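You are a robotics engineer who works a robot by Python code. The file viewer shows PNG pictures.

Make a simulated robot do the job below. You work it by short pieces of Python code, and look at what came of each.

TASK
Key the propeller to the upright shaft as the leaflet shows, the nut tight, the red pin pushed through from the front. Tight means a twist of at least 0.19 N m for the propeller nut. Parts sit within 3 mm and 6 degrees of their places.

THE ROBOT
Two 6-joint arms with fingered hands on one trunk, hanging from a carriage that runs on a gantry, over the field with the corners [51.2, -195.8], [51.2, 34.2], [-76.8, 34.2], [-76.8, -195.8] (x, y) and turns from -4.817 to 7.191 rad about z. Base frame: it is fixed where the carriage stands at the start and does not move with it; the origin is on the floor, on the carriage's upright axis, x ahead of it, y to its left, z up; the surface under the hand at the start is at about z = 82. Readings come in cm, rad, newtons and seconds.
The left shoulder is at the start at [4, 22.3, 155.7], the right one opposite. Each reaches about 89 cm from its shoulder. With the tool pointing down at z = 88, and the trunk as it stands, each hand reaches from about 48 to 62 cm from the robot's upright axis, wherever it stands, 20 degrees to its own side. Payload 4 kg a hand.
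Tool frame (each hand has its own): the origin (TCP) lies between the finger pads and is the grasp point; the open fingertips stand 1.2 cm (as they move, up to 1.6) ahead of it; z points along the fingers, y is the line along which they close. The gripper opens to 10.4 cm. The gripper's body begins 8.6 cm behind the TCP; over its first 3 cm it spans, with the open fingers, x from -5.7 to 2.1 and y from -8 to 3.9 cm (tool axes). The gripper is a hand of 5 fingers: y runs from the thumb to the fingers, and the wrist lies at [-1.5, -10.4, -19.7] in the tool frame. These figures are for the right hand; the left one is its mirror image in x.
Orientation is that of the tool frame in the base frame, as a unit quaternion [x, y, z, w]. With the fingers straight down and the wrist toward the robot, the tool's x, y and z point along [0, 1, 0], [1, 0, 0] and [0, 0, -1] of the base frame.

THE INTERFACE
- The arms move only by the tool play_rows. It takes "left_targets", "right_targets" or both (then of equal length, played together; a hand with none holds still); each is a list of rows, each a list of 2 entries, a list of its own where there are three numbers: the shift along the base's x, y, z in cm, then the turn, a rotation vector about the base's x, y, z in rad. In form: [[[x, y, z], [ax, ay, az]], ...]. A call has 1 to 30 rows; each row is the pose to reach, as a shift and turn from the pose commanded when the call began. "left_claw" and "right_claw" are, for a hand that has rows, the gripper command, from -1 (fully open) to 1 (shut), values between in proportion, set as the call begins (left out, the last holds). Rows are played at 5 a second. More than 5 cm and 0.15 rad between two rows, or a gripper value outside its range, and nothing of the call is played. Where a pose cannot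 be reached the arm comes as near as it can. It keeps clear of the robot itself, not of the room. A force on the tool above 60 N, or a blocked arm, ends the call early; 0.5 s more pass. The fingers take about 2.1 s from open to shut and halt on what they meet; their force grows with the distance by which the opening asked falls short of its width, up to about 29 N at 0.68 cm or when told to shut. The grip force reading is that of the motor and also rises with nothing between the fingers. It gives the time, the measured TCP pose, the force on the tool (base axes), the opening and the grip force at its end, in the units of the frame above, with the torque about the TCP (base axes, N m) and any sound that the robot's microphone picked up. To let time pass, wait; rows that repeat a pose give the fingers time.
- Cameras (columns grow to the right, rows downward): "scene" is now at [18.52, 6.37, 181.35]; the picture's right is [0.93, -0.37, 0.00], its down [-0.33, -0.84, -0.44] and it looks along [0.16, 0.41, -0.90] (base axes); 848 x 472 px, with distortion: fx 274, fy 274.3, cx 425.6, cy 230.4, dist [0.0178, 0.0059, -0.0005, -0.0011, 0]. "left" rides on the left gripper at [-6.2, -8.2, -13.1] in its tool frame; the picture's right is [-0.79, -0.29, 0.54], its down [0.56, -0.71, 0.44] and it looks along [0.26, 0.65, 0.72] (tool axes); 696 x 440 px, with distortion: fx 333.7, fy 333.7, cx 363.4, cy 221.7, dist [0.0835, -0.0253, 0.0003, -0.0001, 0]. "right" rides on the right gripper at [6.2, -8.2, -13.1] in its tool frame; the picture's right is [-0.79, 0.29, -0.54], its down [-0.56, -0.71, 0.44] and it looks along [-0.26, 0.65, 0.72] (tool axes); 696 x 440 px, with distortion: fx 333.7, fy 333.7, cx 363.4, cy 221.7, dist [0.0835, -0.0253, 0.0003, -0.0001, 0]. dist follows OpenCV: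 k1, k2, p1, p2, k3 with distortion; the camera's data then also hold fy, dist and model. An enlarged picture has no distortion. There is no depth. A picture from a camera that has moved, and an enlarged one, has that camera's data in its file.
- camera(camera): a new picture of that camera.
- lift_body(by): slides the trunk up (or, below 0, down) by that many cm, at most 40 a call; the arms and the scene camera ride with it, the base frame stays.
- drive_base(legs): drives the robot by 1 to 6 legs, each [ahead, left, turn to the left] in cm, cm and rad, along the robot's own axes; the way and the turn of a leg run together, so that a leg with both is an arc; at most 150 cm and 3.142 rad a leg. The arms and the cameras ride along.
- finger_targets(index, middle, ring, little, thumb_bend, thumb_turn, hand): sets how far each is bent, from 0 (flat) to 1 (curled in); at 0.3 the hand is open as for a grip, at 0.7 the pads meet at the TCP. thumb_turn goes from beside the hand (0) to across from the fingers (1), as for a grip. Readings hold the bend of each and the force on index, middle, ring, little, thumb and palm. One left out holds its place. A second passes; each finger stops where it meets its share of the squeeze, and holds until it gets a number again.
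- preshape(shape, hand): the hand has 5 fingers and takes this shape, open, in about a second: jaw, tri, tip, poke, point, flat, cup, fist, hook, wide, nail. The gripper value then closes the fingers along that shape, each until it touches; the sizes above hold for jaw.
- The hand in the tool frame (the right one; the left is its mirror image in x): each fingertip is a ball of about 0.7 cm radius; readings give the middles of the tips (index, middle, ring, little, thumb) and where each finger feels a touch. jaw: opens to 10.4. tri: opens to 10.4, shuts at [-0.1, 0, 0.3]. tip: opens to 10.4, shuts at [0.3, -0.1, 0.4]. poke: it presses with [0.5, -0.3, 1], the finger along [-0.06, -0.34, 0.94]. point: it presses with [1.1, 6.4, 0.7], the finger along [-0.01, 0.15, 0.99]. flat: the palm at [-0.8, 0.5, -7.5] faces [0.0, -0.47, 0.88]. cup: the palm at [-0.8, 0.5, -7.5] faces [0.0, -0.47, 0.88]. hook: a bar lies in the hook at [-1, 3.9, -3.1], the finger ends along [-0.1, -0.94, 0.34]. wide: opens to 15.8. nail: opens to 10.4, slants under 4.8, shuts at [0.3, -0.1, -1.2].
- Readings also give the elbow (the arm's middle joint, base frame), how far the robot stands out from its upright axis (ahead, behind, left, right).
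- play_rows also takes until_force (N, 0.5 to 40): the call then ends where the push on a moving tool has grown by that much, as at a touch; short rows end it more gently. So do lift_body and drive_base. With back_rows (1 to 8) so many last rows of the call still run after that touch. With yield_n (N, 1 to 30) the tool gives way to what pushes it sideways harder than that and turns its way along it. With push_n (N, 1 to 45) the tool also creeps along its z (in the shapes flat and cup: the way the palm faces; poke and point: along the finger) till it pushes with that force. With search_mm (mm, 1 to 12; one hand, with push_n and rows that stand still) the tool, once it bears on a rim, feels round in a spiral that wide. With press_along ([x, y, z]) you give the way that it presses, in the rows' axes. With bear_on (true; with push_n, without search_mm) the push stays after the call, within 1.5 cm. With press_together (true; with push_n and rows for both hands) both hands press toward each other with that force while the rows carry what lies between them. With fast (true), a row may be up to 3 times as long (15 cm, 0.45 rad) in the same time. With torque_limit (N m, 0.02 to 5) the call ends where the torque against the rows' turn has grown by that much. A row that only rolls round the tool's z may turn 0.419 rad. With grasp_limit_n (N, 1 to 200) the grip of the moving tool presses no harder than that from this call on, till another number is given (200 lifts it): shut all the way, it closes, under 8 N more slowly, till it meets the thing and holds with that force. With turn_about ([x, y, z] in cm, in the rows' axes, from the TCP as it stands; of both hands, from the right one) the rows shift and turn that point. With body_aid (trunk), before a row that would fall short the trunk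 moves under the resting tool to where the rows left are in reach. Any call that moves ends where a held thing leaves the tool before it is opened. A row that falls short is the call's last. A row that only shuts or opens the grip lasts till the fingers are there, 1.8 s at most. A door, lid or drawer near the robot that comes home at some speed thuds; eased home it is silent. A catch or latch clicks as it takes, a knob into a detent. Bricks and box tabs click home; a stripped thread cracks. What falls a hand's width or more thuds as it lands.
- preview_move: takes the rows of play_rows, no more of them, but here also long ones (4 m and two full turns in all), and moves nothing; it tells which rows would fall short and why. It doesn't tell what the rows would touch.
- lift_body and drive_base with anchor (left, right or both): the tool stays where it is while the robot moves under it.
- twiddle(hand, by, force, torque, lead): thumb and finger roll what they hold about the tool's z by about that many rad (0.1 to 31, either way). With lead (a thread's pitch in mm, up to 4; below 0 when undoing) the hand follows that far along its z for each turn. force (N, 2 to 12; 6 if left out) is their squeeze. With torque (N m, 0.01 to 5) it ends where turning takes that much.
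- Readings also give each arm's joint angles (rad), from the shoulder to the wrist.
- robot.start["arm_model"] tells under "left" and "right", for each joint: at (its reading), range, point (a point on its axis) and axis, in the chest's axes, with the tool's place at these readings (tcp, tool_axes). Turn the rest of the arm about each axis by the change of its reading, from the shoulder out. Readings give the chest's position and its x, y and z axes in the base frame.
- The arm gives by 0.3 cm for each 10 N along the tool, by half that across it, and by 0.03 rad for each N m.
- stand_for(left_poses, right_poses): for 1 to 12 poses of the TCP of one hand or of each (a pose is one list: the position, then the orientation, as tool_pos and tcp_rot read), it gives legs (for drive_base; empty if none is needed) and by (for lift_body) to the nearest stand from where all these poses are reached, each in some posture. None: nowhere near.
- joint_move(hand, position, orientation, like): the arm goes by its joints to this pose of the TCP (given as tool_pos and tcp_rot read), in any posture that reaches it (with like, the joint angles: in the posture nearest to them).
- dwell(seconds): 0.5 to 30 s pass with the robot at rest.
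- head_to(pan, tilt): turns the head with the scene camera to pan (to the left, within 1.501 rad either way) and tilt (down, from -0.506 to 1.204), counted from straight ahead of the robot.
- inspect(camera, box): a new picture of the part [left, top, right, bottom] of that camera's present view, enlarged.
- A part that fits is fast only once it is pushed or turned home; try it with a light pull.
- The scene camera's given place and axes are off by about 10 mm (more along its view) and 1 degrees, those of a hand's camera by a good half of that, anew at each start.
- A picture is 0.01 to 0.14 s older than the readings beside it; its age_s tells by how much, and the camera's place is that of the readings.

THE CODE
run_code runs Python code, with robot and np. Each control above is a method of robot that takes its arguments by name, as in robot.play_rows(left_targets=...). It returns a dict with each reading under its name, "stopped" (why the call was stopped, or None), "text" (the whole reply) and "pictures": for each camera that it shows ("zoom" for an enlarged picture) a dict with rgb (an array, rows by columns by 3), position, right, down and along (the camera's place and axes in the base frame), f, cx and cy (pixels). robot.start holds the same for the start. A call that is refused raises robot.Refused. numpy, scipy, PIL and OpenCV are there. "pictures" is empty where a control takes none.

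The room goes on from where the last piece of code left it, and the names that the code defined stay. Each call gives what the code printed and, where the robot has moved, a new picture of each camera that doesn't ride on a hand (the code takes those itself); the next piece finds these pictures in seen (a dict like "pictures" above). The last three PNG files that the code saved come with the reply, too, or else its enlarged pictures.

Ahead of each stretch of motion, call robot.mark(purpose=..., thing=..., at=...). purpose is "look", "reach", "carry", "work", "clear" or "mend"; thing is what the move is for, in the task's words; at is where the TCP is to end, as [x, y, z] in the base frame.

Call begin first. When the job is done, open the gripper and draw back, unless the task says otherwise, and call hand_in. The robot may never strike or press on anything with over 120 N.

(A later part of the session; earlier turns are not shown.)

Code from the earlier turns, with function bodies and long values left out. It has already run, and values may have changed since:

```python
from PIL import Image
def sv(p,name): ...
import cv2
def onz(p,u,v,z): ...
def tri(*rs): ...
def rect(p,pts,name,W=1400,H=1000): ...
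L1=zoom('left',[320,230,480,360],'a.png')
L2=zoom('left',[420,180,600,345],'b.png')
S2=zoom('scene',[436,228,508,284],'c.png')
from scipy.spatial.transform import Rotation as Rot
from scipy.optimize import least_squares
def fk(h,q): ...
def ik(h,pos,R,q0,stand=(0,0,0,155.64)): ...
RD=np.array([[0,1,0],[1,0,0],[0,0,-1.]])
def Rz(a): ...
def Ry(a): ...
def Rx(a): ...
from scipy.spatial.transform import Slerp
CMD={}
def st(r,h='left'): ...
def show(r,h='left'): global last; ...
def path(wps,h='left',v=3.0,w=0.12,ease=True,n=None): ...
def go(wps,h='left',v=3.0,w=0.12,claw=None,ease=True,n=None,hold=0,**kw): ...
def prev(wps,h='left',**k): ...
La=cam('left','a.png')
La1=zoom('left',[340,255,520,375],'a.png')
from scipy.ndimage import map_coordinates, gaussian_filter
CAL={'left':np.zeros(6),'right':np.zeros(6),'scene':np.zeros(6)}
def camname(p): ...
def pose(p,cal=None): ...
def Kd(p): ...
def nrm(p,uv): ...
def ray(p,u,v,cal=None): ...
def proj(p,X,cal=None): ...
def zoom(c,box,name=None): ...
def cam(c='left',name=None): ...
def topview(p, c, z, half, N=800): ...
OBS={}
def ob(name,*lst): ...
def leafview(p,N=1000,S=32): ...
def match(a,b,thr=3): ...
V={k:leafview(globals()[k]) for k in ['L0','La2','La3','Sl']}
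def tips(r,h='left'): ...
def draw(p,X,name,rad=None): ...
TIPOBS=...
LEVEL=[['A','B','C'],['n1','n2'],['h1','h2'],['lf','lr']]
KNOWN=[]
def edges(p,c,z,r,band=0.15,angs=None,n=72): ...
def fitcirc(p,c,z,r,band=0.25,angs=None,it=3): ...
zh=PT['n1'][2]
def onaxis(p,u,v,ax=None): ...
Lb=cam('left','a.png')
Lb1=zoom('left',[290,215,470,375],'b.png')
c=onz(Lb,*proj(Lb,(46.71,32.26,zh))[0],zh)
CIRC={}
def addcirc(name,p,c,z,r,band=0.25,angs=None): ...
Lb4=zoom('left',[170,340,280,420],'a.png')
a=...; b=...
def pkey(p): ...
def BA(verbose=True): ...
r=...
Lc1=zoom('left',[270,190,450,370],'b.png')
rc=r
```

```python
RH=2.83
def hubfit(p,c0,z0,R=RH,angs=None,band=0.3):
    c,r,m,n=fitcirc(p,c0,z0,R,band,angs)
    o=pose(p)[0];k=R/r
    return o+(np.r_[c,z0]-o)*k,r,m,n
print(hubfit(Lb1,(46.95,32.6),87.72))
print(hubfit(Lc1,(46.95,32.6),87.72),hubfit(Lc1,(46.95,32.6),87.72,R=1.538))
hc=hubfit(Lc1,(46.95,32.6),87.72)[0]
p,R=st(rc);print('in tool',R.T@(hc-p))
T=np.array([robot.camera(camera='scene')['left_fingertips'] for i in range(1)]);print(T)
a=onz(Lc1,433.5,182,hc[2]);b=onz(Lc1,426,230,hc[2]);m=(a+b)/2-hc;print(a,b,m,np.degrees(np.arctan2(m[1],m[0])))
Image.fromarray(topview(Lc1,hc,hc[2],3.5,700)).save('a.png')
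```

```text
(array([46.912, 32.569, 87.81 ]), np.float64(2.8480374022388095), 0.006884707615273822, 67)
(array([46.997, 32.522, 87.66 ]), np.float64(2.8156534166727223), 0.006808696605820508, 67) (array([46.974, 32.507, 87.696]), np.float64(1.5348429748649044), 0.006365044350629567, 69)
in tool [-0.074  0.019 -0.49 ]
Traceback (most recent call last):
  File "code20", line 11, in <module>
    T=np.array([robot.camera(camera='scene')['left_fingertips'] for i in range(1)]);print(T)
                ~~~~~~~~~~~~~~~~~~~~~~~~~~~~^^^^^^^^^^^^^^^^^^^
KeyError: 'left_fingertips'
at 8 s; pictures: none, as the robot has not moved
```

```python
print(addcirc('hub2',Lc1,(46.99,32.52),87.7,2.82))
ob('A',(Lb4,216,276))
tp_=np.array(rc['left_fingertips'])[[0,1,4],:2];tc=np.array([[-0.75,2.31],[0.81,2.03],[-0.1,-3.2]])
s=least_squares(lambda x:np.r_[np.linalg.norm(tp_-x[:2],axis=1)-x[2]-[0,0,0.07],np.linalg.norm(tc-x[:2],axis=1)-x[3]],[0,0,3.3,2.8]);print(s.x,s.fun)
p,R=st(rc);HUBT=p+R@np.r_[s.x[:2],0];print(HUBT)
EXTRA=[lambda P,C,cal:(C['hub2'][:2]-HUBT[:2])/[0.05,0.08], lambda P,C,cal:(C['hub2'][2:]-C['hub'][2:])/[0.03,0.003],
       lambda P,C,cal:np.array([P['lf'][2]-P['gc'][2]-0.25,P['lr'][2]-P['gc'][2]-0.25])/0.1]
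def BA(verbose=True):
    names=list(OBS);X0=np.array([tri(*[ray(p,*uv) for p,uv in OBS[n]])[0] for n in names])
    cams=['left','right','scene'];sig={'left':np.r_[[0.007]*3,[0.4]*3],'right':np.r_[[0.007]*3,[0.4]*3],'scene':np.r_[[0.013]*3,.6,.6,1.5]}
    data=[(i,p,nrm(p,uv)[0],max(1.0/p['f'],0.0006)) for i,n in enumerate(names) for p,uv in OBS[n]]
    pics={id(p):p for _,p,_,_ in data}
    for c in CIRC.values():
        for p,_ in c['obs']: pics[id(p)]=p
    keys=list(pics);ki={k:i for i,k in enumerate(keys)}
    G=list({pkey(pics[k]) for k in keys});gi=np.array([G.index(pkey(pics[k])) for k in keys]);ng=len(G)
    Zc={k:np.zeros(6) for k in CAL}
    o0=np.array([pose(pics[k],Zc)[0] for k in keys]);R0_=np.array([pose(pics[k],Zc)[1] for k in keys]);ci=np.array([cams.index(pics[k]['cam']) for k in keys])
    di=np.array([d[0] for d in data]);dp=np.array([ki[id(d[1])] for d in data]);dn=np.array([d[2] for d in data]);ds=np.array([d[3] for d in data])
    lev=[[names.index(n) for n in L] for L in LEVEL];nc=len(CIRC);k0=20+6*ng
    def f(x):
        C=x[:18].reshape(3,6);cal=dict(zip(cams,C));d=x[18:20];PE=x[20:k0].reshape(-1,6);CC=x[k0:k0+4*nc].reshape(-1,4);X=x[k0+4*nc:].reshape(-1,3)
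        Cf=C[ci]+PE[gi]
        o=o0+np.einsum('nij,nj->ni',R0_,Cf[:,3:]);R=R0_@Rot.from_rotvec(Cf[:,:3]).as_matrix()
        out=[cal[c]/sig[c] for c in cams]+[d/[0.2,0.4],(PE/np.r_[[0.001]*3,[0.025]*3]).ravel()]
        c=np.einsum('ni,nij->nj',X[di]-o[dp],R[dp]);out.append(((c[:,:2]/c[:,2:]-dn)/ds[:,None]).ravel())
        for cc,cv in zip(CC,CIRC.values()):
            for p,n in cv['obs']:
                k=ki[id(p)];D=np.c_[n,np.ones(len(n))]@R[k].T;t=(cc[2]-o[k,2])/D[:,2];E=o[k]+t[:,None]*D
                out.append((np.linalg.norm(E[:,:2]-cc[:2],axis=1)-cc[3])/t/0.0008)
        for p,T,uv,Rt in TIPOBS:
            out.append((proj(p,T+Rt@np.r_[0,d],cal)[0]-uv)/p['f']*19/0.1)
        for L in lev: out.append((X[L,2]-X[L,2].mean())/0.03)
        Pd=dict(zip(names,X));Cd=dict(zip(CIRC,CC))
        for e in EXTRA: out.append(np.atleast_1d(e(Pd,Cd,cal)))
        return np.concatenate(out)
    s=least_squares(f,np.r_[np.concatenate([CAL[c] for c in cams]),0,0,np.zeros(6*ng),np.concatenate([c['x'] for c in CIRC.values()]),X0.ravel()],loss='soft_l1',f_scale=2,x_scale='jac',max_nfev=40)
    C=np.linalg.pinv(s.jac.T@s.jac)
    for k,c in enumerate(cams): CAL[c]=s.x[6*k:6*k+6];print(c,np.degrees(CAL[c][:3]),CAL[c][3:],'sd',np.degrees(np.sqrt(np.diag(C))[6*k:6*k+3]),np.sqrt(np.diag(C))[6*k+3:6*k+6])
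    print('rms',np.sqrt(np.mean(s.fun**2)),'tip offs',s.x[18:20])
    if verbose:
        for g,e in zip(G,s.x[20:k0].reshape(-1,6)): print('  ',g[0],np.array(g[1:]),np.degrees(e[:3]),e[3:])
    for i,(n,c) in enumerate(CIRC.items()): c['x']=s.x[k0+4*i:k0+4+4*i];print(n,c['x'])
    PT=dict(zip(names,s.x[k0+4*nc:].reshape(-1,3)))
    for n in names:
        if len(n)<8 and not n[0] in 'LS': print(n,PT[n],[np.round(proj(p,PT[n])[0]-uv,1).tolist() for p,uv in OBS[n]] if verbose else '')
    return PT
PT=BA()
hc=hubfit(Lc1,CIRC['hub2']['x'][:2],CIRC['hub2']['x'][2],R=CIRC['hub']['x'][3])[0]
p,R=st(rc);print('in tool',R.T@(hc-p))
a=onz(Lc1,433.5,182,hc[2]);b=onz(Lc1,426,230,hc[2]);m=(a+b)/2-hc;print(a,b,m,np.degrees(np.arctan2(m[1],m[0])))
Image.fromarray(topview(Lc1,hc,hc[2],3.5,700)).save('a.png')
```

```text
(array([46.975, 32.496]), np.float64(2.8194762061329213), 0.006317449496257899, 66)
[-0.359 -0.455  3.321  2.765] [-0.028  0.021  0.008  0.027 -0.019 -0.008]
[46.598 32.137 87.171]
left [-0.391 -0.658  0.079] [0.279 0.703 0.078] sd [0.131 0.099 0.173] [0.147 0.136 0.196]
right [-0.214 -0.093 -0.668] [ 0.408  0.304 -0.301] sd [0.299 0.268 0.213] [0.201 0.181 0.248]
scene [-0.206 -0.06   0.267] [-0.066  0.164 -2.026] sd [0.177 0.162 0.192] [0.274 0.303 0.324]
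rms 0.27375541969472256 tip offs [ 0.131 -0.04 ]
   right [ 53.9  11.1 111.3] [-0.007 -0.01  -0.01 ] [-0.003  0.003 -0.001]
   scene [ 18.5   6.4 181.4] [-0.001 -0.     0.002] [-0.  0. -0.]
   left [ 40.1  24.5 102.6] [0.045 0.064 0.026] [ 0.021 -0.016  0.049]
   left [ 27.3  31.1 129.8] [-0.005 -0.015 -0.053] [-0.002 -0.004  0.005]
   left [ 40.3  24.7 100.2] [ 0.004 -0.024  0.014] [-0.006 -0.009 -0.017]
   left [ 40.   22.9 113.1] [-0.042 -0.033  0.01 ] [-0.012  0.029 -0.028]
hub [46.601 32.214 87.898  2.831]
hub2 [46.604 32.183 87.867  2.829]
n1 [46.39  30.241 87.839] [[-1.4, -0.7], [-1.4, 3.2], [0.0, -0.1], [2.6, -2.1]]
n2 [45.573 30.517 87.828] [[-0.3, -1.0], [-1.2, 3.2], [-0.9, 0.5], [1.8, -2.5]]
A [45.581 52.396 83.254] [[-0.2, 0.3], [0.1, 0.5], [-0.2, 0.2], [5.5, -5.7]]
B [45.664 42.347 83.25 ] [[0.1, -0.9], [0.3, -0.2]]
C [53.69  42.351 83.247] [[0.9, 0.5], [-0.3, -0.6], [-1.5, 2.5]]
lf [63.456 31.93  81.881] [[-1.1, 0.8], [-0.2, 1.1], [0.2, 0.5]]
lr [82.665 32.054 81.877] [[-0.5, 0.4], [-0.4, 1.1], [0.1, -0.5]]
gc [90.962 11.345 81.603] [[-0.7, 0.1], [-1.9, -0.7], [0.0, 0.2]]
gy [91.241 10.11  81.355] [[0.2, 0.0], [-1.5, -0.4], [-0.5, 0.1]]
stud [49.818 47.476 99.328] [[-0.1, 0.0], [-0.1, -0.1]]
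keytop [39.501 69.519 89.766] [[0.3, 0.3], [0.1, 0.0]]
h1 [40.845 66.234 82.476] [[0.2, 0.1], [-0.1, 0.0]]
h2 [38.39  66.252 82.476] [[0.3, 0.0], [-0.1, 0.0]]
nut [57.296 83.05  83.605] [[0.1, 0.2], [-0.2, -0.0]]
in tool [-0.307 -0.43  -0.657]
[46.366 30.209 87.828] [45.552 30.5   87.828] [-0.654 -1.839  0.   ] -109.56525241397584
at 8 s; pictures: a.png
```

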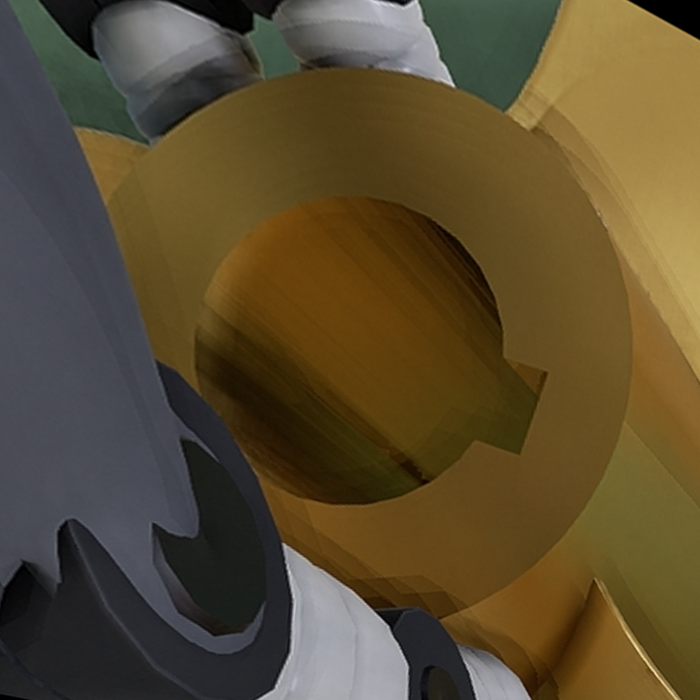

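```python
AX=np.array([49.72,47.42]);HT=np.array([-0.32,-0.44,-0.68])
Rp=Rz(32.4)@RD
tp=np.r_[AX,0]-Rp@HT;tp[2]=106.6
wps=[((46.85,32.42,91),None),((46.9,32.6,103.5),Rz(22)@RD),((47.8,37,107),Rz(26)@RD),(tp,Rp)]
prev(wps)
robot.mark(purpose='carry',thing='propeller',at=[float(tp[0]),float(tp[1]),92.9])
r=go(wps,v=2.5,hold=2);rd=r
print(r['left_mean force'],r['left_fingertips'])
Ld=cam('left','a.png');Ld1=zoom('left',[270,190,450,370]);Ld2=zoom('left',[380,270,560,440],'b.png')
Sd=zoom('scene',[435,170,510,235],'c.png')
```

```text
every row is in reach
left fingertips at the last pose, as now bent (base frame): [[52.8, 48.8, 106.1], [51.7, 50.2, 106.1], [48.0, 49.8, 112.1], [46.9, 51.0, 112.7], [46.8, 46.0, 106.2]]
t 10.1 stop stopped in row 8 (left hand): the held thing left the tool; the commanded pose is now the measured one pos [46.97 32.64 98.72] rv [ 0.163 -0.163 18.139] F [-0.8, 0.1, 0.0] T [-0.02, -0.02, -0.03] w 0.72 g 0.0 ff [0.0, 0.0, 0.1, 0.1, 0.0, 0.0]
Traceback (most recent call last):
  File "code22", line 9, in <module>
    print(r['left_mean force'],r['left_fingertips'])
          ~^^^^^^^^^^^^^^^^^^^
KeyError: 'left_mean force'
at 10 s; pictures: scene
```

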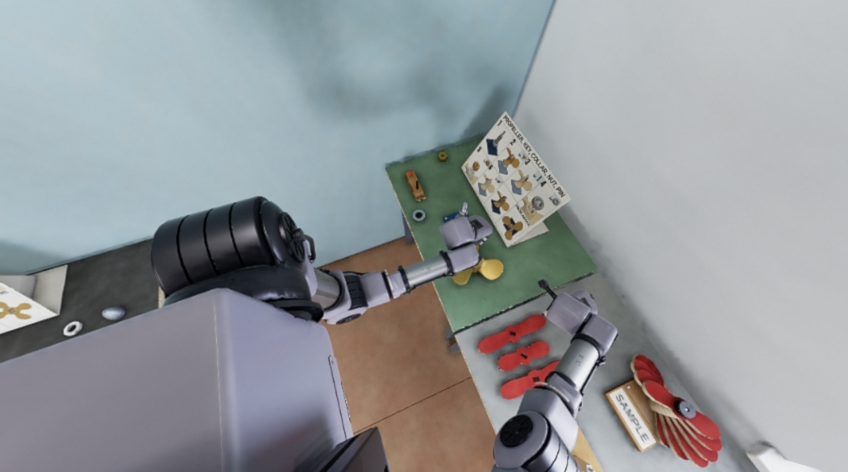

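```python
print(r['text'])
Ld=cam('left','a.png');Ld1=zoom('left',[360,240,560,400],'b.png')
Sd=zoom('scene',[436,228,516,294],'c.png')
```

```text
time: 10.1
left_tool_pos: [46.97, 32.64, 98.72]
left_tcp_rot: [0.587, 0.81, 0.002, 0.0]
left_contact_force: [-0.8, 0.1, 0.0]
left_ft_torque: [-0.02, -0.02, -0.03]
left_gripper_width: 0.72
left_grasp_force: 0.0
left_shape: tri
left_bend: [0.66, 0.69, 0.95, 0.96, 0.67, 1.0]
left_finger forces: [0.0, 0.0, 0.1, 0.1, 0.0, 0.0]
left_fingertips: [[-0.76, 1.27, 0.39], [1.0, 0.93, 0.39], [2.57, -0.68, -5.5], [4.2, -0.99, -6.26], [0.09, -1.23, 0.25]]
left_joint angles: [-0.035, 0.065, 0.0, 1.559, -0.176, -0.913, 0.401]
left_elbow: [5.52, 24.62, 121.17]
right_tool_pos: [62.11, 4.95, 98.03]
right_tcp_rot: [0.707, 0.707, 0.001, 0.001]
right_contact_force: [0.6, -0.4, -0.4]
right_ft_torque: [0.02, 0.01, 0.02]
right_gripper_width: 10.37
right_grasp_force: 0.0
right_shape: jaw
right_bend: [0.3, 0.3, 0.3, 0.3, 0.3, 0.98]
right_finger forces: [0.0, 0.1, 0.1, 0.0, 0.0, 0.0]
right_fingertips: [[1.09, 5.86, 0.44], [-1.05, 5.93, 0.36], [-3.15, 5.87, 0.01], [-5.49, 5.48, -1.83], [0.0, -5.86, 0.21]]
right_joint angles: [0.717, -0.326, 0.0, 0.463, 2.559, 0.62, -2.625]
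right_elbow: [27.69, -11.15, 133.24]
left joints allow a turn about the tool's z of: [2.793, -2.618]
trunk travel left (down, up): [-73.0, 7.0]
robot x, y, heading: [0.12, -0.05, 0.001]
stands out: [69.7, 9.4, 39.3, 29.3]
chest position: [0.05, -0.03, 155.65]
chest axes: [[1.0, 0.0, 0.0001], [0.0, 1.0, 0.0], [-0.0001, 0.0, 1.0]]
head pan, tilt: [1.194, 1.117]
stopped in row 8 (left hand): the held thing left the tool; the commanded pose is now the measured one
at 10 s; pictures: a.png, b.png, c.png
```

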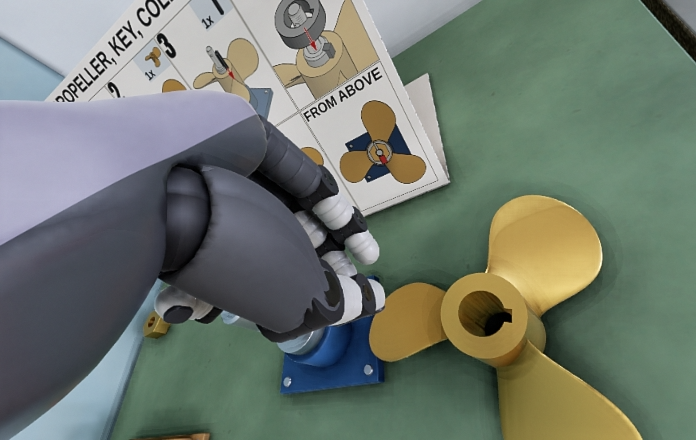

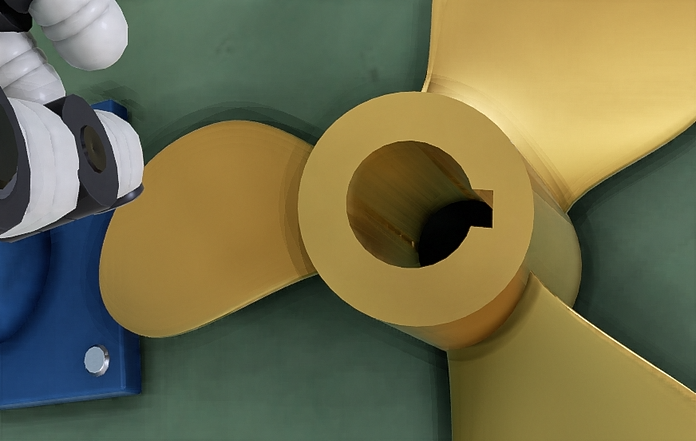

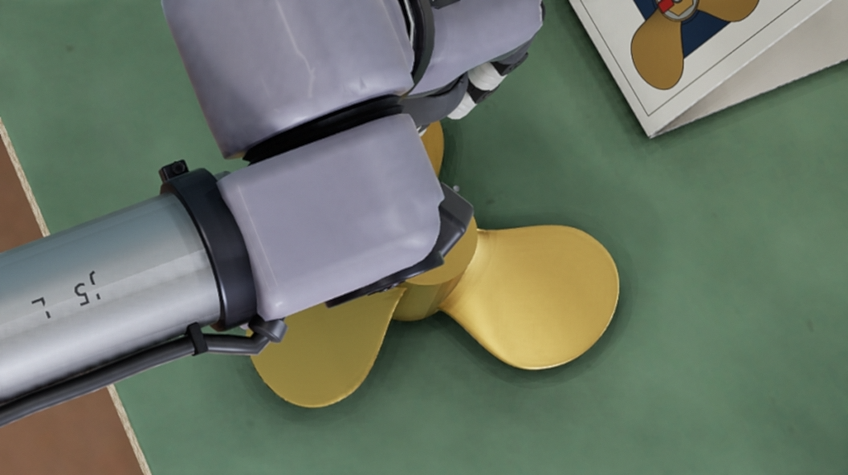

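```python
H0=CIRC['hub']['x'][:3]
def pol(X,c): d=X-c; return np.array([np.hypot(d[0],d[1]),np.degrees(np.arctan2(d[1],d[0])),d[2]])
for n,l in [('high near',[(La1,513,315),(Lb1,490,279),(L2,384,219)]),('low',[(La1,588,243),(Lb1,586,213)]),('high far',[(La1,420,95),(Lb1,393,56),(L2,303,150)]),('low near',[(La1,431,395),(L2,348,293)])]:
    X,e=tri(*[ray(*a) for a in l]);print(n,pol(X,H0),e)
c=onz(Ld1,412,205,H0[2])
hd=hubfit(Ld1,c,H0[2]);print(hd,fitcirc(Ld1,c,H0[2],2.83),fitcirc(Ld1,c,H0[2],1.54))
c=np.r_[fitcirc(Ld1,c,H0[2],2.83)[0],H0[2]]
a=onz(Ld1,493,190.5,c[2]);b=onz(Ld1,493,227.5,c[2]);print(pol((a+b)/2,c),np.degrees(np.arctan2(*(a-b)[1::-1])))
H1=c
# blade near edge (high) along its length
for uv in [(600,395),(650,440)]:
    o,d=ray(La1,*uv);n=np.array([-np.sin(np.radians(221)),np.cos(np.radians(221)),0]);X=o+d*((H0-o)@n)/(d@n);print(pol(X,H0))
Image.fromarray(np.hstack([topview(La,H0,85,12,700),topview(L2,H0,85,12,700)])).save('a.png')
```

```text
high near [   2.879 -133.215   -1.   ] [0.09756497737276873, 0.07127474349453226, 0.12282085759449364]
low [  2.833 -81.383  -5.683] [0.015386895744198808, 0.015386895744195543]
high far [  3.134 -18.808  -0.872] [0.03409340047498984, 0.028083923791137843, 0.022922671514773705]
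low near [  2.851 153.388  -5.38 ] [0.0878255644312606, 0.08782556443126384]
(array([47.46 , 30.116, 87.93 ]), np.float64(2.833916287547923), 0.005018952764837437, 72) (array([47.47 , 30.124]), np.float64(2.833196674212571), 0.004331938909835742, 71) (array([47.471, 30.125]), np.float64(1.5416176871591118), 0.00398592881551485, 70)
[   1.97 -105.33    0.  ] -13.902861906386441
[   3.859 -139.      -4.98 ]
[   5.152 -139.      -4.769]
at 10 s; pictures: a.png
```

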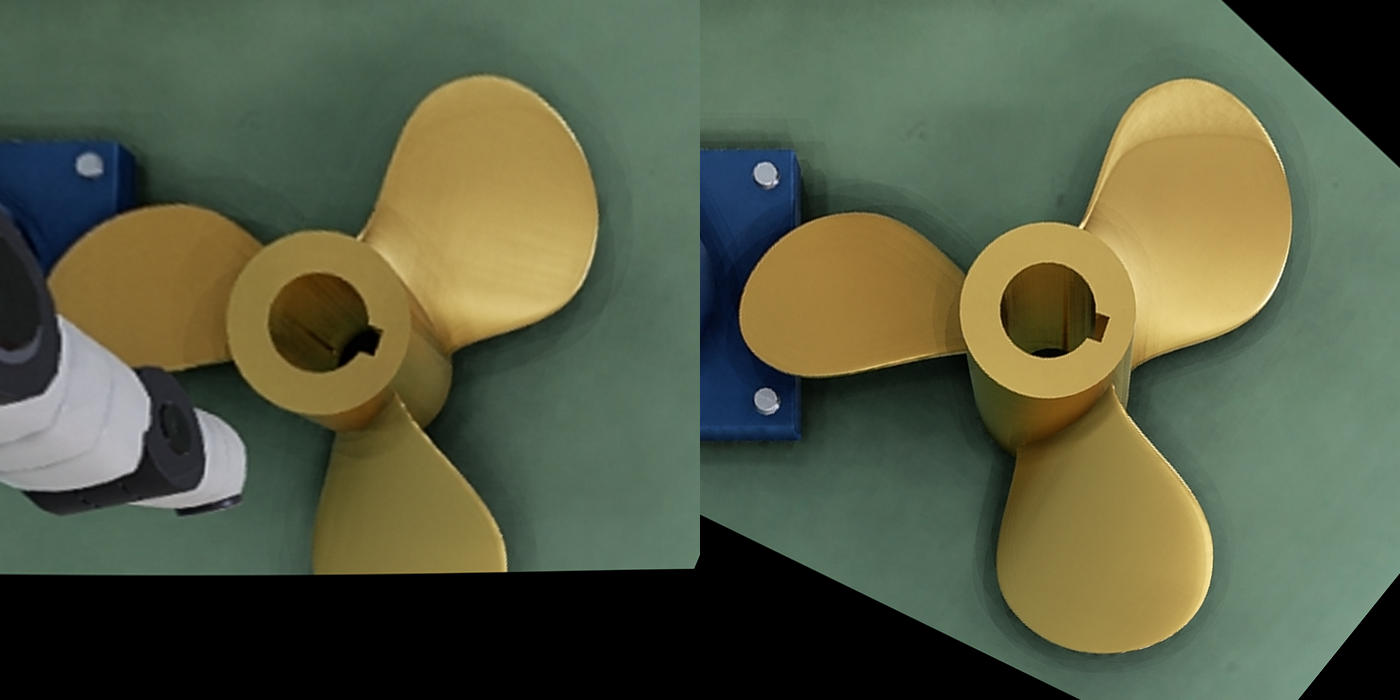

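```python
Rg=Rz(17.5)@RD
tg=H1-Rg@np.array([0.05,-0.3,0]);tg[2]=H1[2]-1.2
print(tg)
robot.mark(purpose='mend',thing='propeller',at=tg.tolist())
r=go([((tg[0],tg[1],92),Rg),((tg[0],tg[1],89.3),Rg)],v=1.5,claw=-0.55)
Le=cam('left','a.png');Le1=zoom('left',[290,215,470,375])
print(hubfit(Le1,H1,H1[2]),fitcirc(Le1,H1,H1[2],2.83))
print(CMD['left'][0],r['left_fingertips'])
```

```text
[47.771 30.167 86.698]
t 12.4 stop None pos [47.79 30.11 89.17] rv [ 0.    -0.163 17.566] F [-1.1, 0.1, 0.5] T [0.01, 0.01, -0.02] w 8.1 g 0.2 ff [0.0, 0.1, 0.0, 0.1, 0.0, 0.0]
(array([47.326, 30.328, 88.056]), np.float64(2.8625515332097824), 0.007868043121453061, 70) (array([47.397, 30.425]), np.float64(2.8632170075448666), 0.006333918363950142, 68)
[47.771 30.167 89.3  ] [[-0.99, 4.79, 0.38], [0.93, 4.72, 0.39], [2.57, -0.68, -5.5], [4.17, -0.83, -6.2], [0.05, -4.89, 0.28]]
at 12 s; pictures: scene, a.png
```

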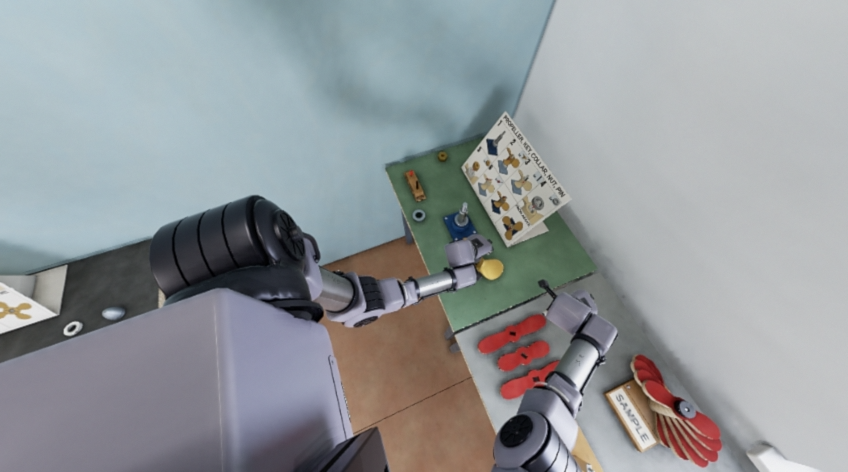

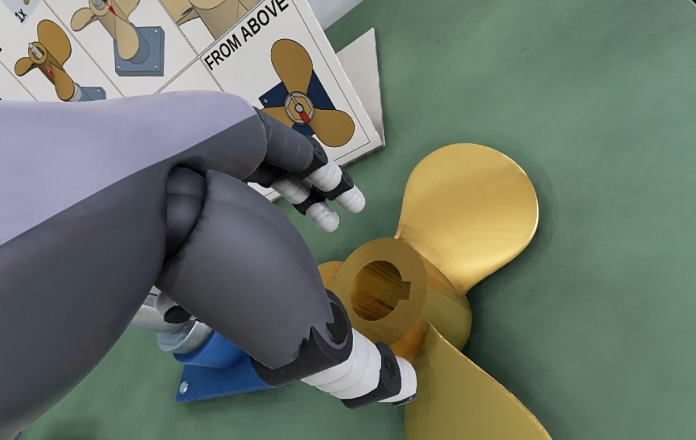

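```python
tg2=tg+np.array([-0.12,0.25,0.15])
r=go([(tg2,Rg)],v=1.0,until_force=5)
if r['stopped'] is None:
    r=go([(CMD['left'][0],None)],claw=1.0,n=1,hold=3)
print(r['left_fingertips'],r['left_touch'],r['left_bend'],r['left_mean force'])
Lf=cam('left','a.png');Lf1=zoom('left',[270,190,450,370],'b.png');rf=r
def hubtool(p,r,guess):
    P,R=st(r);g=P+R@guess;hc,rr,m,n=hubfit(p,g,g[2]);return R.T@(hc-P),hc,m,n
print(hubtool(Lf1,r,np.array([0.05,-0.3,-1.2])))
```

```text
t 13.8 stop None pos [47.68 30.42 86.77] rv [ 0.    -0.163 17.566] F [-0.7, -0.1, 0.4] T [0.01, 0.0, 0.0] w 8.1 g 0.1 ff [0.0, 0.0, 0.1, 0.0, 0.0, 0.0]
t 16.1 stop None pos [47.81 30.42 86.83] rv [ 0.    -0.163 17.566] F [-1.1, 0.6, -0.6] T [-0.04, 0.06, -0.01] w 4.13 g 28.9 ff [14.3, 14.6, 0.0, 0.0, 28.7, 0.1]
[[-0.88, 2.69, 0.45], [0.99, 2.47, 0.38], [2.61, -0.67, -6.14], [4.16, -0.91, -6.58], [0.06, -3.63, 0.25]] [[-0.69, 2.3, 0.38], [0.91, 2.05, 0.44], None, None, [-0.04, -3.16, 0.33]] [0.55, 0.56, 0.99, 0.99, 0.57, 1.0] [-0.05, 0.41, 0.31]
(array([-0.345, -0.793, -1.776]), array([47.153, 29.851, 88.604]), 0.04630636405445143, 57)
at 16 s; pictures: scene, a.png, b.png
```

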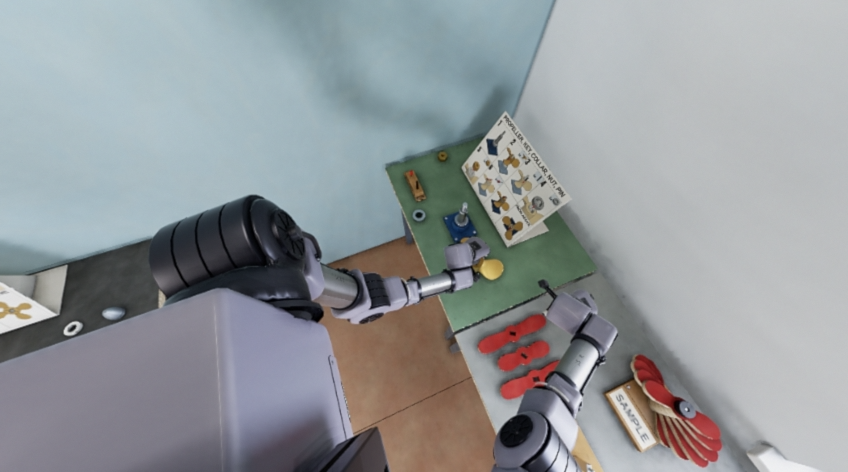

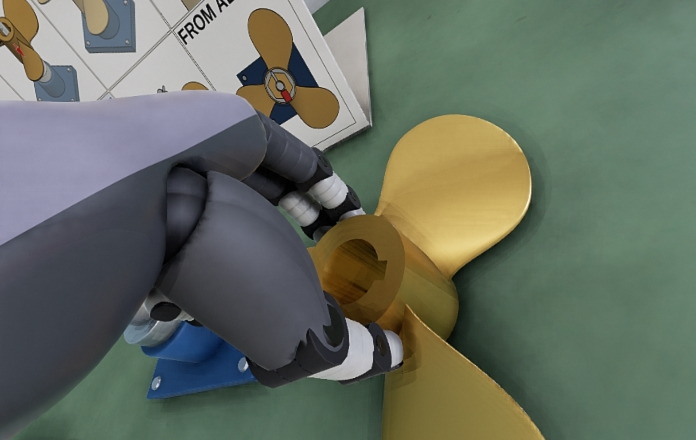

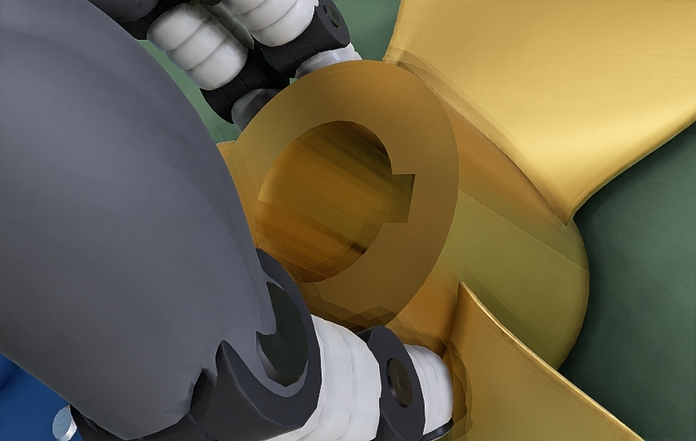

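```python
def hubtool(p,r,guess,K=-105):
    P,R=st(r);g=P+R@guess
    yaw=np.degrees(np.arctan2(R[1,1],R[0,1]))
    ang=yaw+np.arange(-150,50,3.)
    for it in range(2):
        c,rr,m,n=fitcirc(p,g,g[2],2.83,0.3 if it==0 else 0.1,ang)
        c2,r2,m2,n2=fitcirc(p,c,g[2],1.54*rr/2.83,0.12,yaw+np.r_[np.arange(-100,90,4.),np.arange(150,215,4.)])
        o=pose(p)[0];g=o+(np.r_[c,g[2]]-o)*2.83/rr
    return R.T@(g-P),g,np.round([m,m2,r2],3),c2-c
print(hubtool(Lf1,rf,np.array([0.05,-0.45,-1.1])))
robot.mark(purpose='carry',thing='propeller',at=[49.9,47.8,92.5])
r=go([(CMD['left'][0]+[0,0,1.5],None)],v=0.5,hold=4)
print(r['left_fingertips'],r['left_touch'],r.get('left_mean force'))
Lg1=zoom('left',[270,190,450,370],'b.png');rg=r
print(hubtool(Lg1,rg,np.array([0.05,-0.45,-1.1])))
```

```text
(array([-0.047, -0.619, -1.21 ]), array([47.231, 30.188, 88.039]), array([0.004, 0.005, 1.545]), array([-0.007,  0.006]))
t 18.6 stop None pos [47.69 30.44 88.22] rv [ 0.081 -0.081 17.566] F [-0.3, 0.1, -14.8] T [0.04, -0.03, 0.02] w 3.88 g 29.4 ff [14.4, 13.6, 0.0, 0.0, 27.3, 0.0]
[[-0.88, 2.69, 0.45], [0.99, 2.47, 0.38], [2.68, -0.56, -6.48], [4.27, -0.77, -7.07], [0.06, -3.63, 0.25]] [[-0.65, 2.33, 0.38], [0.94, 2.2, 0.42], None, None, [-0.01, -3.17, 0.24]] [0.17, 0.17, -14.2]
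(array([-0.362, -0.76 , -1.742]), array([47.072, 29.863, 89.96 ]), array([0.01 , 0.008, 1.571]), array([ 0.037, -0.037]))
at 19 s; pictures: scene, b.png
```

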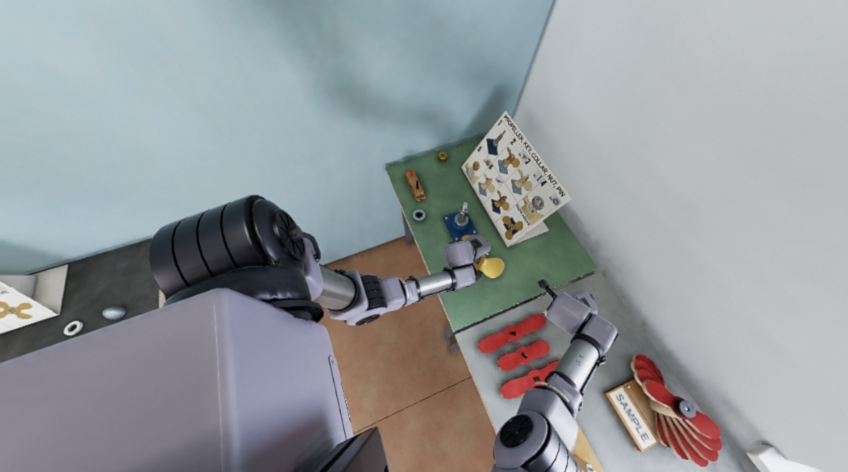

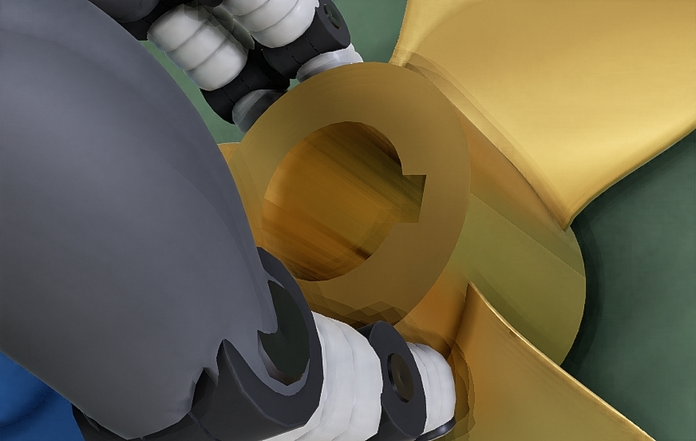

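```python
def snap(p,X,Xn,band):
    # X model edge points, Xn points displaced along the 3D normal; returns image edge points and image normals
    im=p.setdefault('blur',gaussian_filter(p['rgb'].astype(float),(1,1,0)))
    u=proj(p,X);t=proj(p,Xn)-u;t/=np.linalg.norm(t,axis=1)[:,None];n=np.stack([-t[:,1],t[:,0]],1)
    s=np.arange(-band,band+.01,0.25);uv=u[:,None]+s[None,:,None]*n[:,None]
    v=np.stack([map_coordinates(im[...,k],[uv[...,1],uv[...,0]],order=1,mode='nearest') for k in range(3)],-1)
    g=np.linalg.norm(np.gradient(v,axis=1),axis=2);i=g.argmax(1)
    ok=(i>0)&(i<len(s)-1)&(u.min(1)>2)&(u[:,0]<im.shape[1]-2)&(u[:,1]<im.shape[0]-2)
    return uv[np.arange(len(u)),i],n,ok
def arc(r,z,a):
    a=np.radians(np.array(a,float));P=np.stack([r*np.cos(a),r*np.sin(a),z+0*a],1);return P,np.stack([-np.sin(a),np.cos(a),0*a],1)
def seg(a,b,n=8):
    a=np.array(a,float);b=np.array(b,float);t=np.linspace(.15,.85,n)[:,None];return a+t*(b-a),np.tile((b-a)/np.linalg.norm(b-a),(n,1))
def fitpose(p,parts,c,R,bands=(14,8,4,2.5),name=None,free=(1,1,1,1,1,1)):
    M=np.vstack([a for a,_ in parts]);T=np.vstack([b for _,b in parts]);c=np.array(c,float);fr=np.array(free,float)
    for b in bands:
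        e,n,ok=snap(p,c+M@R.T,c+(M+0.02*T)@R.T,b)
        def f(x):
            x2=x*fr;R2=Rot.from_rotvec(x2[:3]).as_matrix()@R
            return np.r_[((proj(p,c+x2[3:]+M[ok]@R2.T)-e[ok])*n[ok]).sum(1),x*0.1]
        s=least_squares(f,np.zeros(6),loss='cauchy',f_scale=max(0.7,b/5));x=s.x*fr
        c=c+x[3:];R=Rot.from_rotvec(x[:3]).as_matrix()@R
    if name:
        im=p['rgb'].copy()
        for uv in proj(p,c+M@R.T): cv2.circle(im,(int(round(uv[0])),int(round(uv[1]))),1,(255,0,0),-1)
        Image.fromarray(im).save(name)
    return c,R,float(np.median(abs(s.fun[:-6]))),int(ok.sum())
# hub model: x along the keyway, z up, origin at the top's middle
KW=0.43;KR=1.965
hubparts=[arc(2.83,0,np.arange(-30,175,4)),arc(1.54,0,np.r_[np.arange(22,205,5),np.arange(270,340,5)]),seg((KR,-KW,0),(KR,KW,0)),seg((1.48,KW,0),(KR,KW,0),5),seg((1.48,-KW,0),(KR,-KW,0),5),arc(2.83,-6,np.arange(-35,20,3))]
def rep(c,R,r):
    P,Rt=st(r);print('c',c,'tool',Rt.T@(c-P),'axis',np.degrees(R[:2,2]),'key',np.degrees(np.arctan2(R[1,0],R[0,0])))
c,R,m,n=fitpose(Lf1,hubparts,(47.23,30.19,88.04),Rz(-105),name='a.png');rep(c,R,rf);print(m,n)
c,R,m,n=fitpose(Lg1,hubparts,c+[-0.1,-0.1,1.3],R,name='b.png',bands=(16,12,8,4,2.5));rep(c,R,rg);print(m,n)
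```

```text
c [47.185 30.151 88.111] tool [-0.069 -0.673 -1.283] axis [0.354 0.191] key -105.0535126688199
0.23923781781555928 138
c [47.221 29.895 89.901] tool [-0.376 -0.608 -1.682] axis [ 2.772 -0.65 ] key -121.94212156553724
0.5767035422887274 116
at 19 s; pictures: a.png, b.png
```

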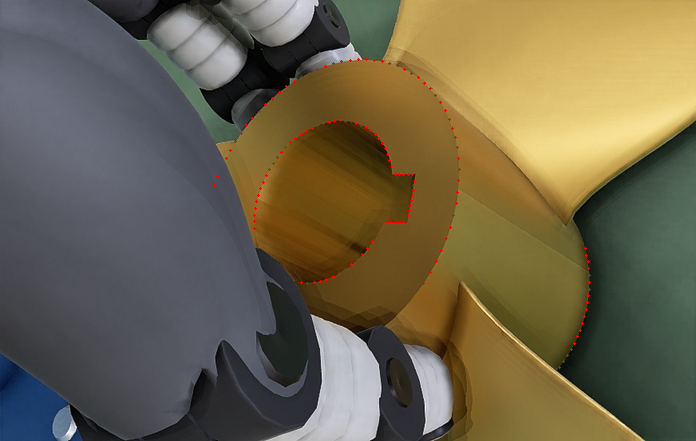

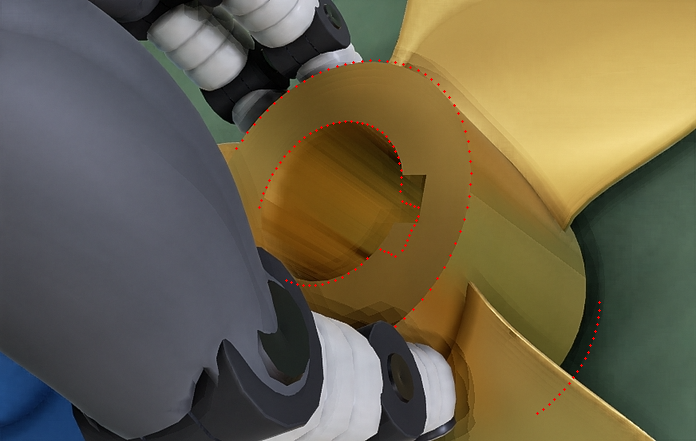

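```python
cf,Rf,m,n=fitpose(Lf1,hubparts,(47.23,30.19,88.04),Rz(-105))
def best(p,parts,c,R,name=None,N=14,sp=0.12,sr=1.2,bands=(8,5,3,2.5),free=(1,1,1,1,1,1)):
    rs=np.random.RandomState(1);out=[];fr=np.array(free,float)
    M=np.vstack([a for a,_ in parts]);T=np.vstack([b for _,b in parts])
    for i in range(N):
        k=0 if i==0 else 1
        c2,R2,m,n=fitpose(p,parts,c+k*rs.randn(3)*sp*fr[3:],Rot.from_rotvec(k*np.radians(rs.randn(3)*sr)*fr[:3]).as_matrix()@R,bands,free=free)
        e,nn,ok=snap(p,c2+M@R2.T,c2+(M+0.02*T)@R2.T,3);d=abs(((proj(p,c2+M@R2.T)-e)*nn).sum(1))
        out.append((np.exp(-d[ok]**2/1.0).sum()/len(M),c2,R2))
    out.sort(key=lambda a:-a[0]);sc,c,R=out[0]
    c,R,m,n=fitpose(p,parts,c,R,(2.5,),name,free=free);print('score',round(sc,2),'med',round(m,2))
    return c,R
def carry(c,R,r0,r1):
    P0_,R0_=st(r0);P1,R1_=st(r1);D=R1_@R0_.T;return P1+D@(c-P0_),D@R
c0,R0h=carry(cf,Rf,rf,rg)
cg,Rgh=best(Lg1,hubparts,c0+[0,0,-0.15],R0h,'b.png',N=25);rep(cg,Rgh,rg)
```

```text
score 0.42 med 0.63
c [47.515 30.143 89.321] tool [-0.229 -0.255 -1.102] axis [2.24  1.895] key -112.18820972525896
at 19 s; pictures: b.png
```

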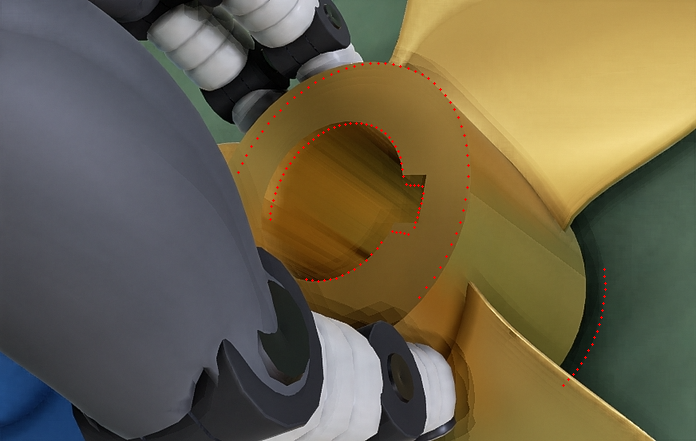

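```python
def toloc(p,uv,c,R,z):
    o,d=ray(p,*uv);o=R.T@(o-c);d=R.T@d;return o+d*(z-o[2])/d[2]
Mp=np.array([toloc(Lf1,uv,cf,Rf,z) for uv,z in [((414.5,174),0),((407,222),0),((572,221),-5.68),((461,283),-1.0),((384,60),-0.87),((392,174),0),((385,222),0)]]);print(Mp)
def pnp(p,M,uv,c,R):
    s=least_squares(lambda x:np.r_[(proj(p,c+x[3:]+M@(Rot.from_rotvec(x[:3]).as_matrix()@R).T)-uv).ravel(),x*3],np.zeros(6));print('pnp',np.abs(s.fun).max())
    return c+s.x[3:],Rot.from_rotvec(s.x[:3]).as_matrix()@R
c1,R1h=pnp(Lg1,Mp,np.array([(426,175),(419,222.5),(566,230),(469,283),(390,62),(402,175),(396,223)]),c0,R0h);rep(c1,R1h,rg)
cg,Rgh=best(Lg1,hubparts,c1,R1h,'b.png',N=10,sp=0.05,sr=0.5,bands=(5,3,2.5));rep(cg,Rgh,rg)
```

```text
[[ 1.948  0.421  0.   ]
 [ 1.961 -0.425 -0.   ]
 [ 2.46   1.437 -5.68 ]
 [ 2.563 -1.149 -1.   ]
 [ 0.165  3.256 -0.87 ]
 [ 1.487  0.432  0.   ]
 [ 1.522 -0.43   0.   ]]
pnp 1.5406649762885536
c [47.418 30.079 89.604] tool [-0.261 -0.366 -1.385] axis [ 1.092 -3.505] key -104.68420167150889
score 0.87 med 0.2
c [47.459 30.121 89.504] tool [-0.233 -0.315 -1.285] axis [ 0.916 -2.368] key -104.88725636539219
at 19 s; pictures: b.png
```

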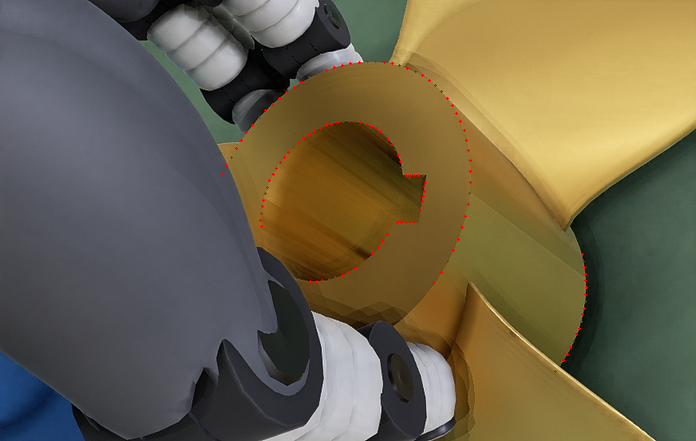

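```python
def want(c,R,r,ct,Rt,h='left',usecmd=True):
    # commanded pose that brings the held thing from (c,R) to (ct,Rt)
    P,Rh=st(r,h);D=Rt@R.T;Pn=np.array(ct)-D@(c-P)
    if usecmd: return CMD[h][0]+(Pn-P),D@CMD[h][1]
    return Pn,D@Rh
tp,Rp=want(cg,Rgh,rg,np.r_[AX,107.0],Rz(-90));print(tp)
Rm=lambda f:Slerp([0,1],Rot.from_matrix([CMD['left'][1],Rp]))(f).as_matrix()
wps=[((47.7,30.6,96),Rm(0.15)),((48,33,103.5),Rm(0.5)),((48.6,38,106.2),Rm(0.7)),(tp,Rp)]
prev(wps,v=1.4)
r=go(wps,v=1.5,n=28,hold=2);rh=r
print(r.get('left_mean force'),r['left_fingertips'])
Lh=cam('left','a.png');Lh1=zoom('left',[270,190,450,370]);Lh2=zoom('left',[380,270,560,440],'b.png')
c0,R0h=carry(cg,Rgh,rg,rh)
ch,Rhh=best(Lh1,hubparts,c0,R0h,'c.png',N=16,sp=0.08,sr=1.0);rep(ch,Rhh,rh)
```

```text
[ 49.856  47.718 105.835]
every row is in reach
left fingertips at the last pose, as now bent (base frame): [[52.7, 48.6, 105.4], [51.6, 50.0, 105.3], [47.9, 50.1, 112.1], [46.8, 51.3, 112.6], [46.9, 46.0, 105.4]]
t 25.4 stop None pos [ 49.92  47.79 105.8 ] rv [-2.463 -0.821 32.353] F [0.5, 0.2, -15.1] T [0.06, -0.04, 0.0] w 3.86 g 29.2 ff [14.4, 14.0, 0.0, 0.0, 27.5, 0.0]
[0.0, 0.0, -13.97] [[-0.88, 2.69, 0.45], [0.99, 2.47, 0.38], [2.67, -0.41, -6.57], [4.33, -0.66, -7.16], [0.06, -3.63, 0.25]]
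score 0.38 med 0.63
c [ 49.599  47.32  107.261] tool [-0.29 -0.52 -1.45] axis [1.93  0.768] key -85.95486194586762
at 25 s; pictures: scene, a.png, b.png, c.png
```

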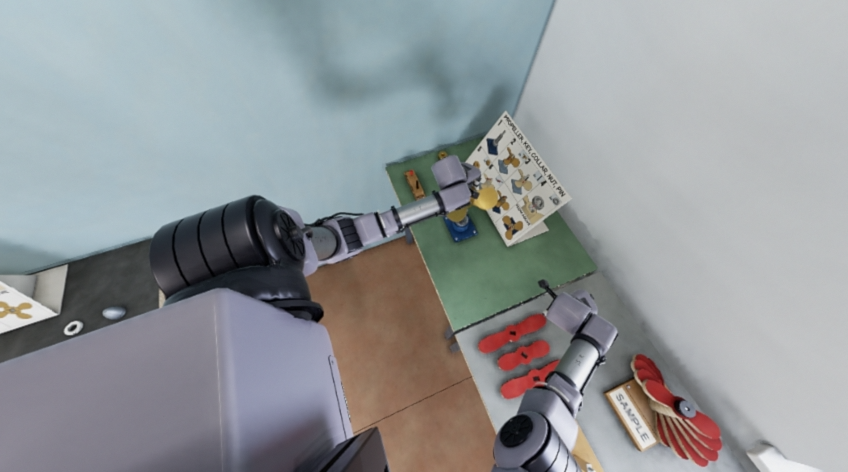

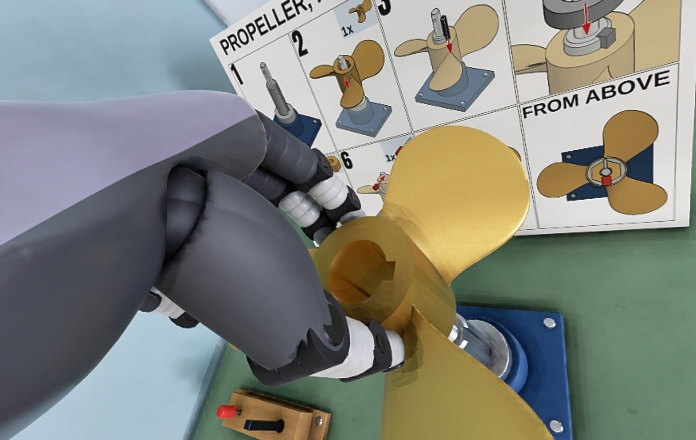

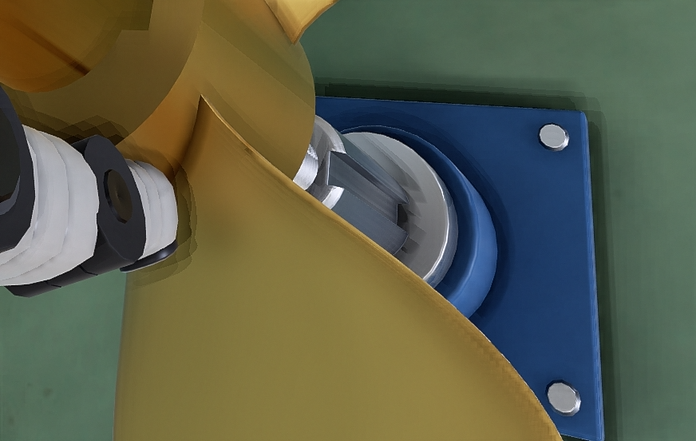

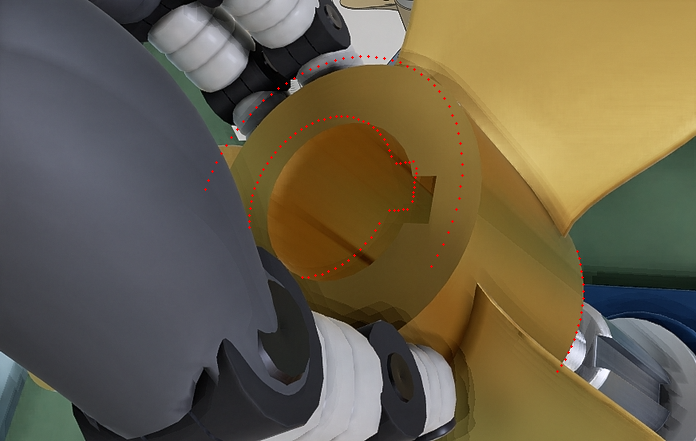

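```python
c1,R1h=pnp(Lh1,Mp,np.array([(435.5,176),(430,223),(564,235),(478,284),(401,63),(413,176),(407,223)]),c0,R0h);rep(c1,R1h,rh)
ch,Rhh=best(Lh1,hubparts,c1,R1h,'c.png',N=10,sp=0.05,sr=0.6,bands=(5,3,2.5));rep(ch,Rhh,rh)
print('bottom',ch+Rhh@[0,0,-6])
print('C',onz(Lh2,552,136,83.25),PT['C'],'B',onz(Lh2,562,398,83.25),PT['B'])
print(tri(ray(Lh2,552,136),ray(L1,420,119.5),ray(La1,95,81)),tri(ray(Lh2,562,398),ray(L1,495,271)))
Lh3=zoom('left',[440,300,540,400],'a.png')
print(fitcirc(Lh3,AX,87.5,2.8,0.3,np.arange(-130,10,3.)),fitcirc(L1,AX,87.5,2.8,0.3,np.arange(-260,-10,3.)))
Image.fromarray(np.hstack([topview(Lh3,AX,94.8,3,700),topview(Lh3,AX,87.5,3,700)])).save('b.png')
Lh4=zoom('left',[200,370,350,440]);Lh5=zoom('left',[450,0,696,240]);Lh6=zoom('left',[200,0,460,140])
```

```text
pnp 2.011378888715967
c [ 49.727  47.234 106.799] tool [-0.41  -0.458 -0.983] axis [ 1.433 -3.063] key -90.8817968741887
score 0.86 med 0.24
c [ 49.688  47.268 106.753] tool [-0.359 -0.474 -0.939] axis [ 1.176 -1.734] key -89.56235998233964
bottom [ 49.565  47.449 100.757]
C [53.554 42.15  83.25 ] [53.69  42.351 83.247] B [45.508 42.113 83.25 ] [45.664 42.347 83.25 ]
(array([53.561, 42.192, 83.461]), [0.08319273274333591, 0.11144131952574143, 0.09628732493036468]) (array([45.476, 42.149, 83.762]), [0.09261576670603551, 0.09261576670602657])
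(array([49.617, 47.261]), np.float64(2.6220624696854142), 0.0061881305914797125, 47) (array([49.88 , 47.563]), np.float64(2.636587511805021), 0.00946566280224359, 82)
at 25 s; pictures: c.png, a.png, b.png
```

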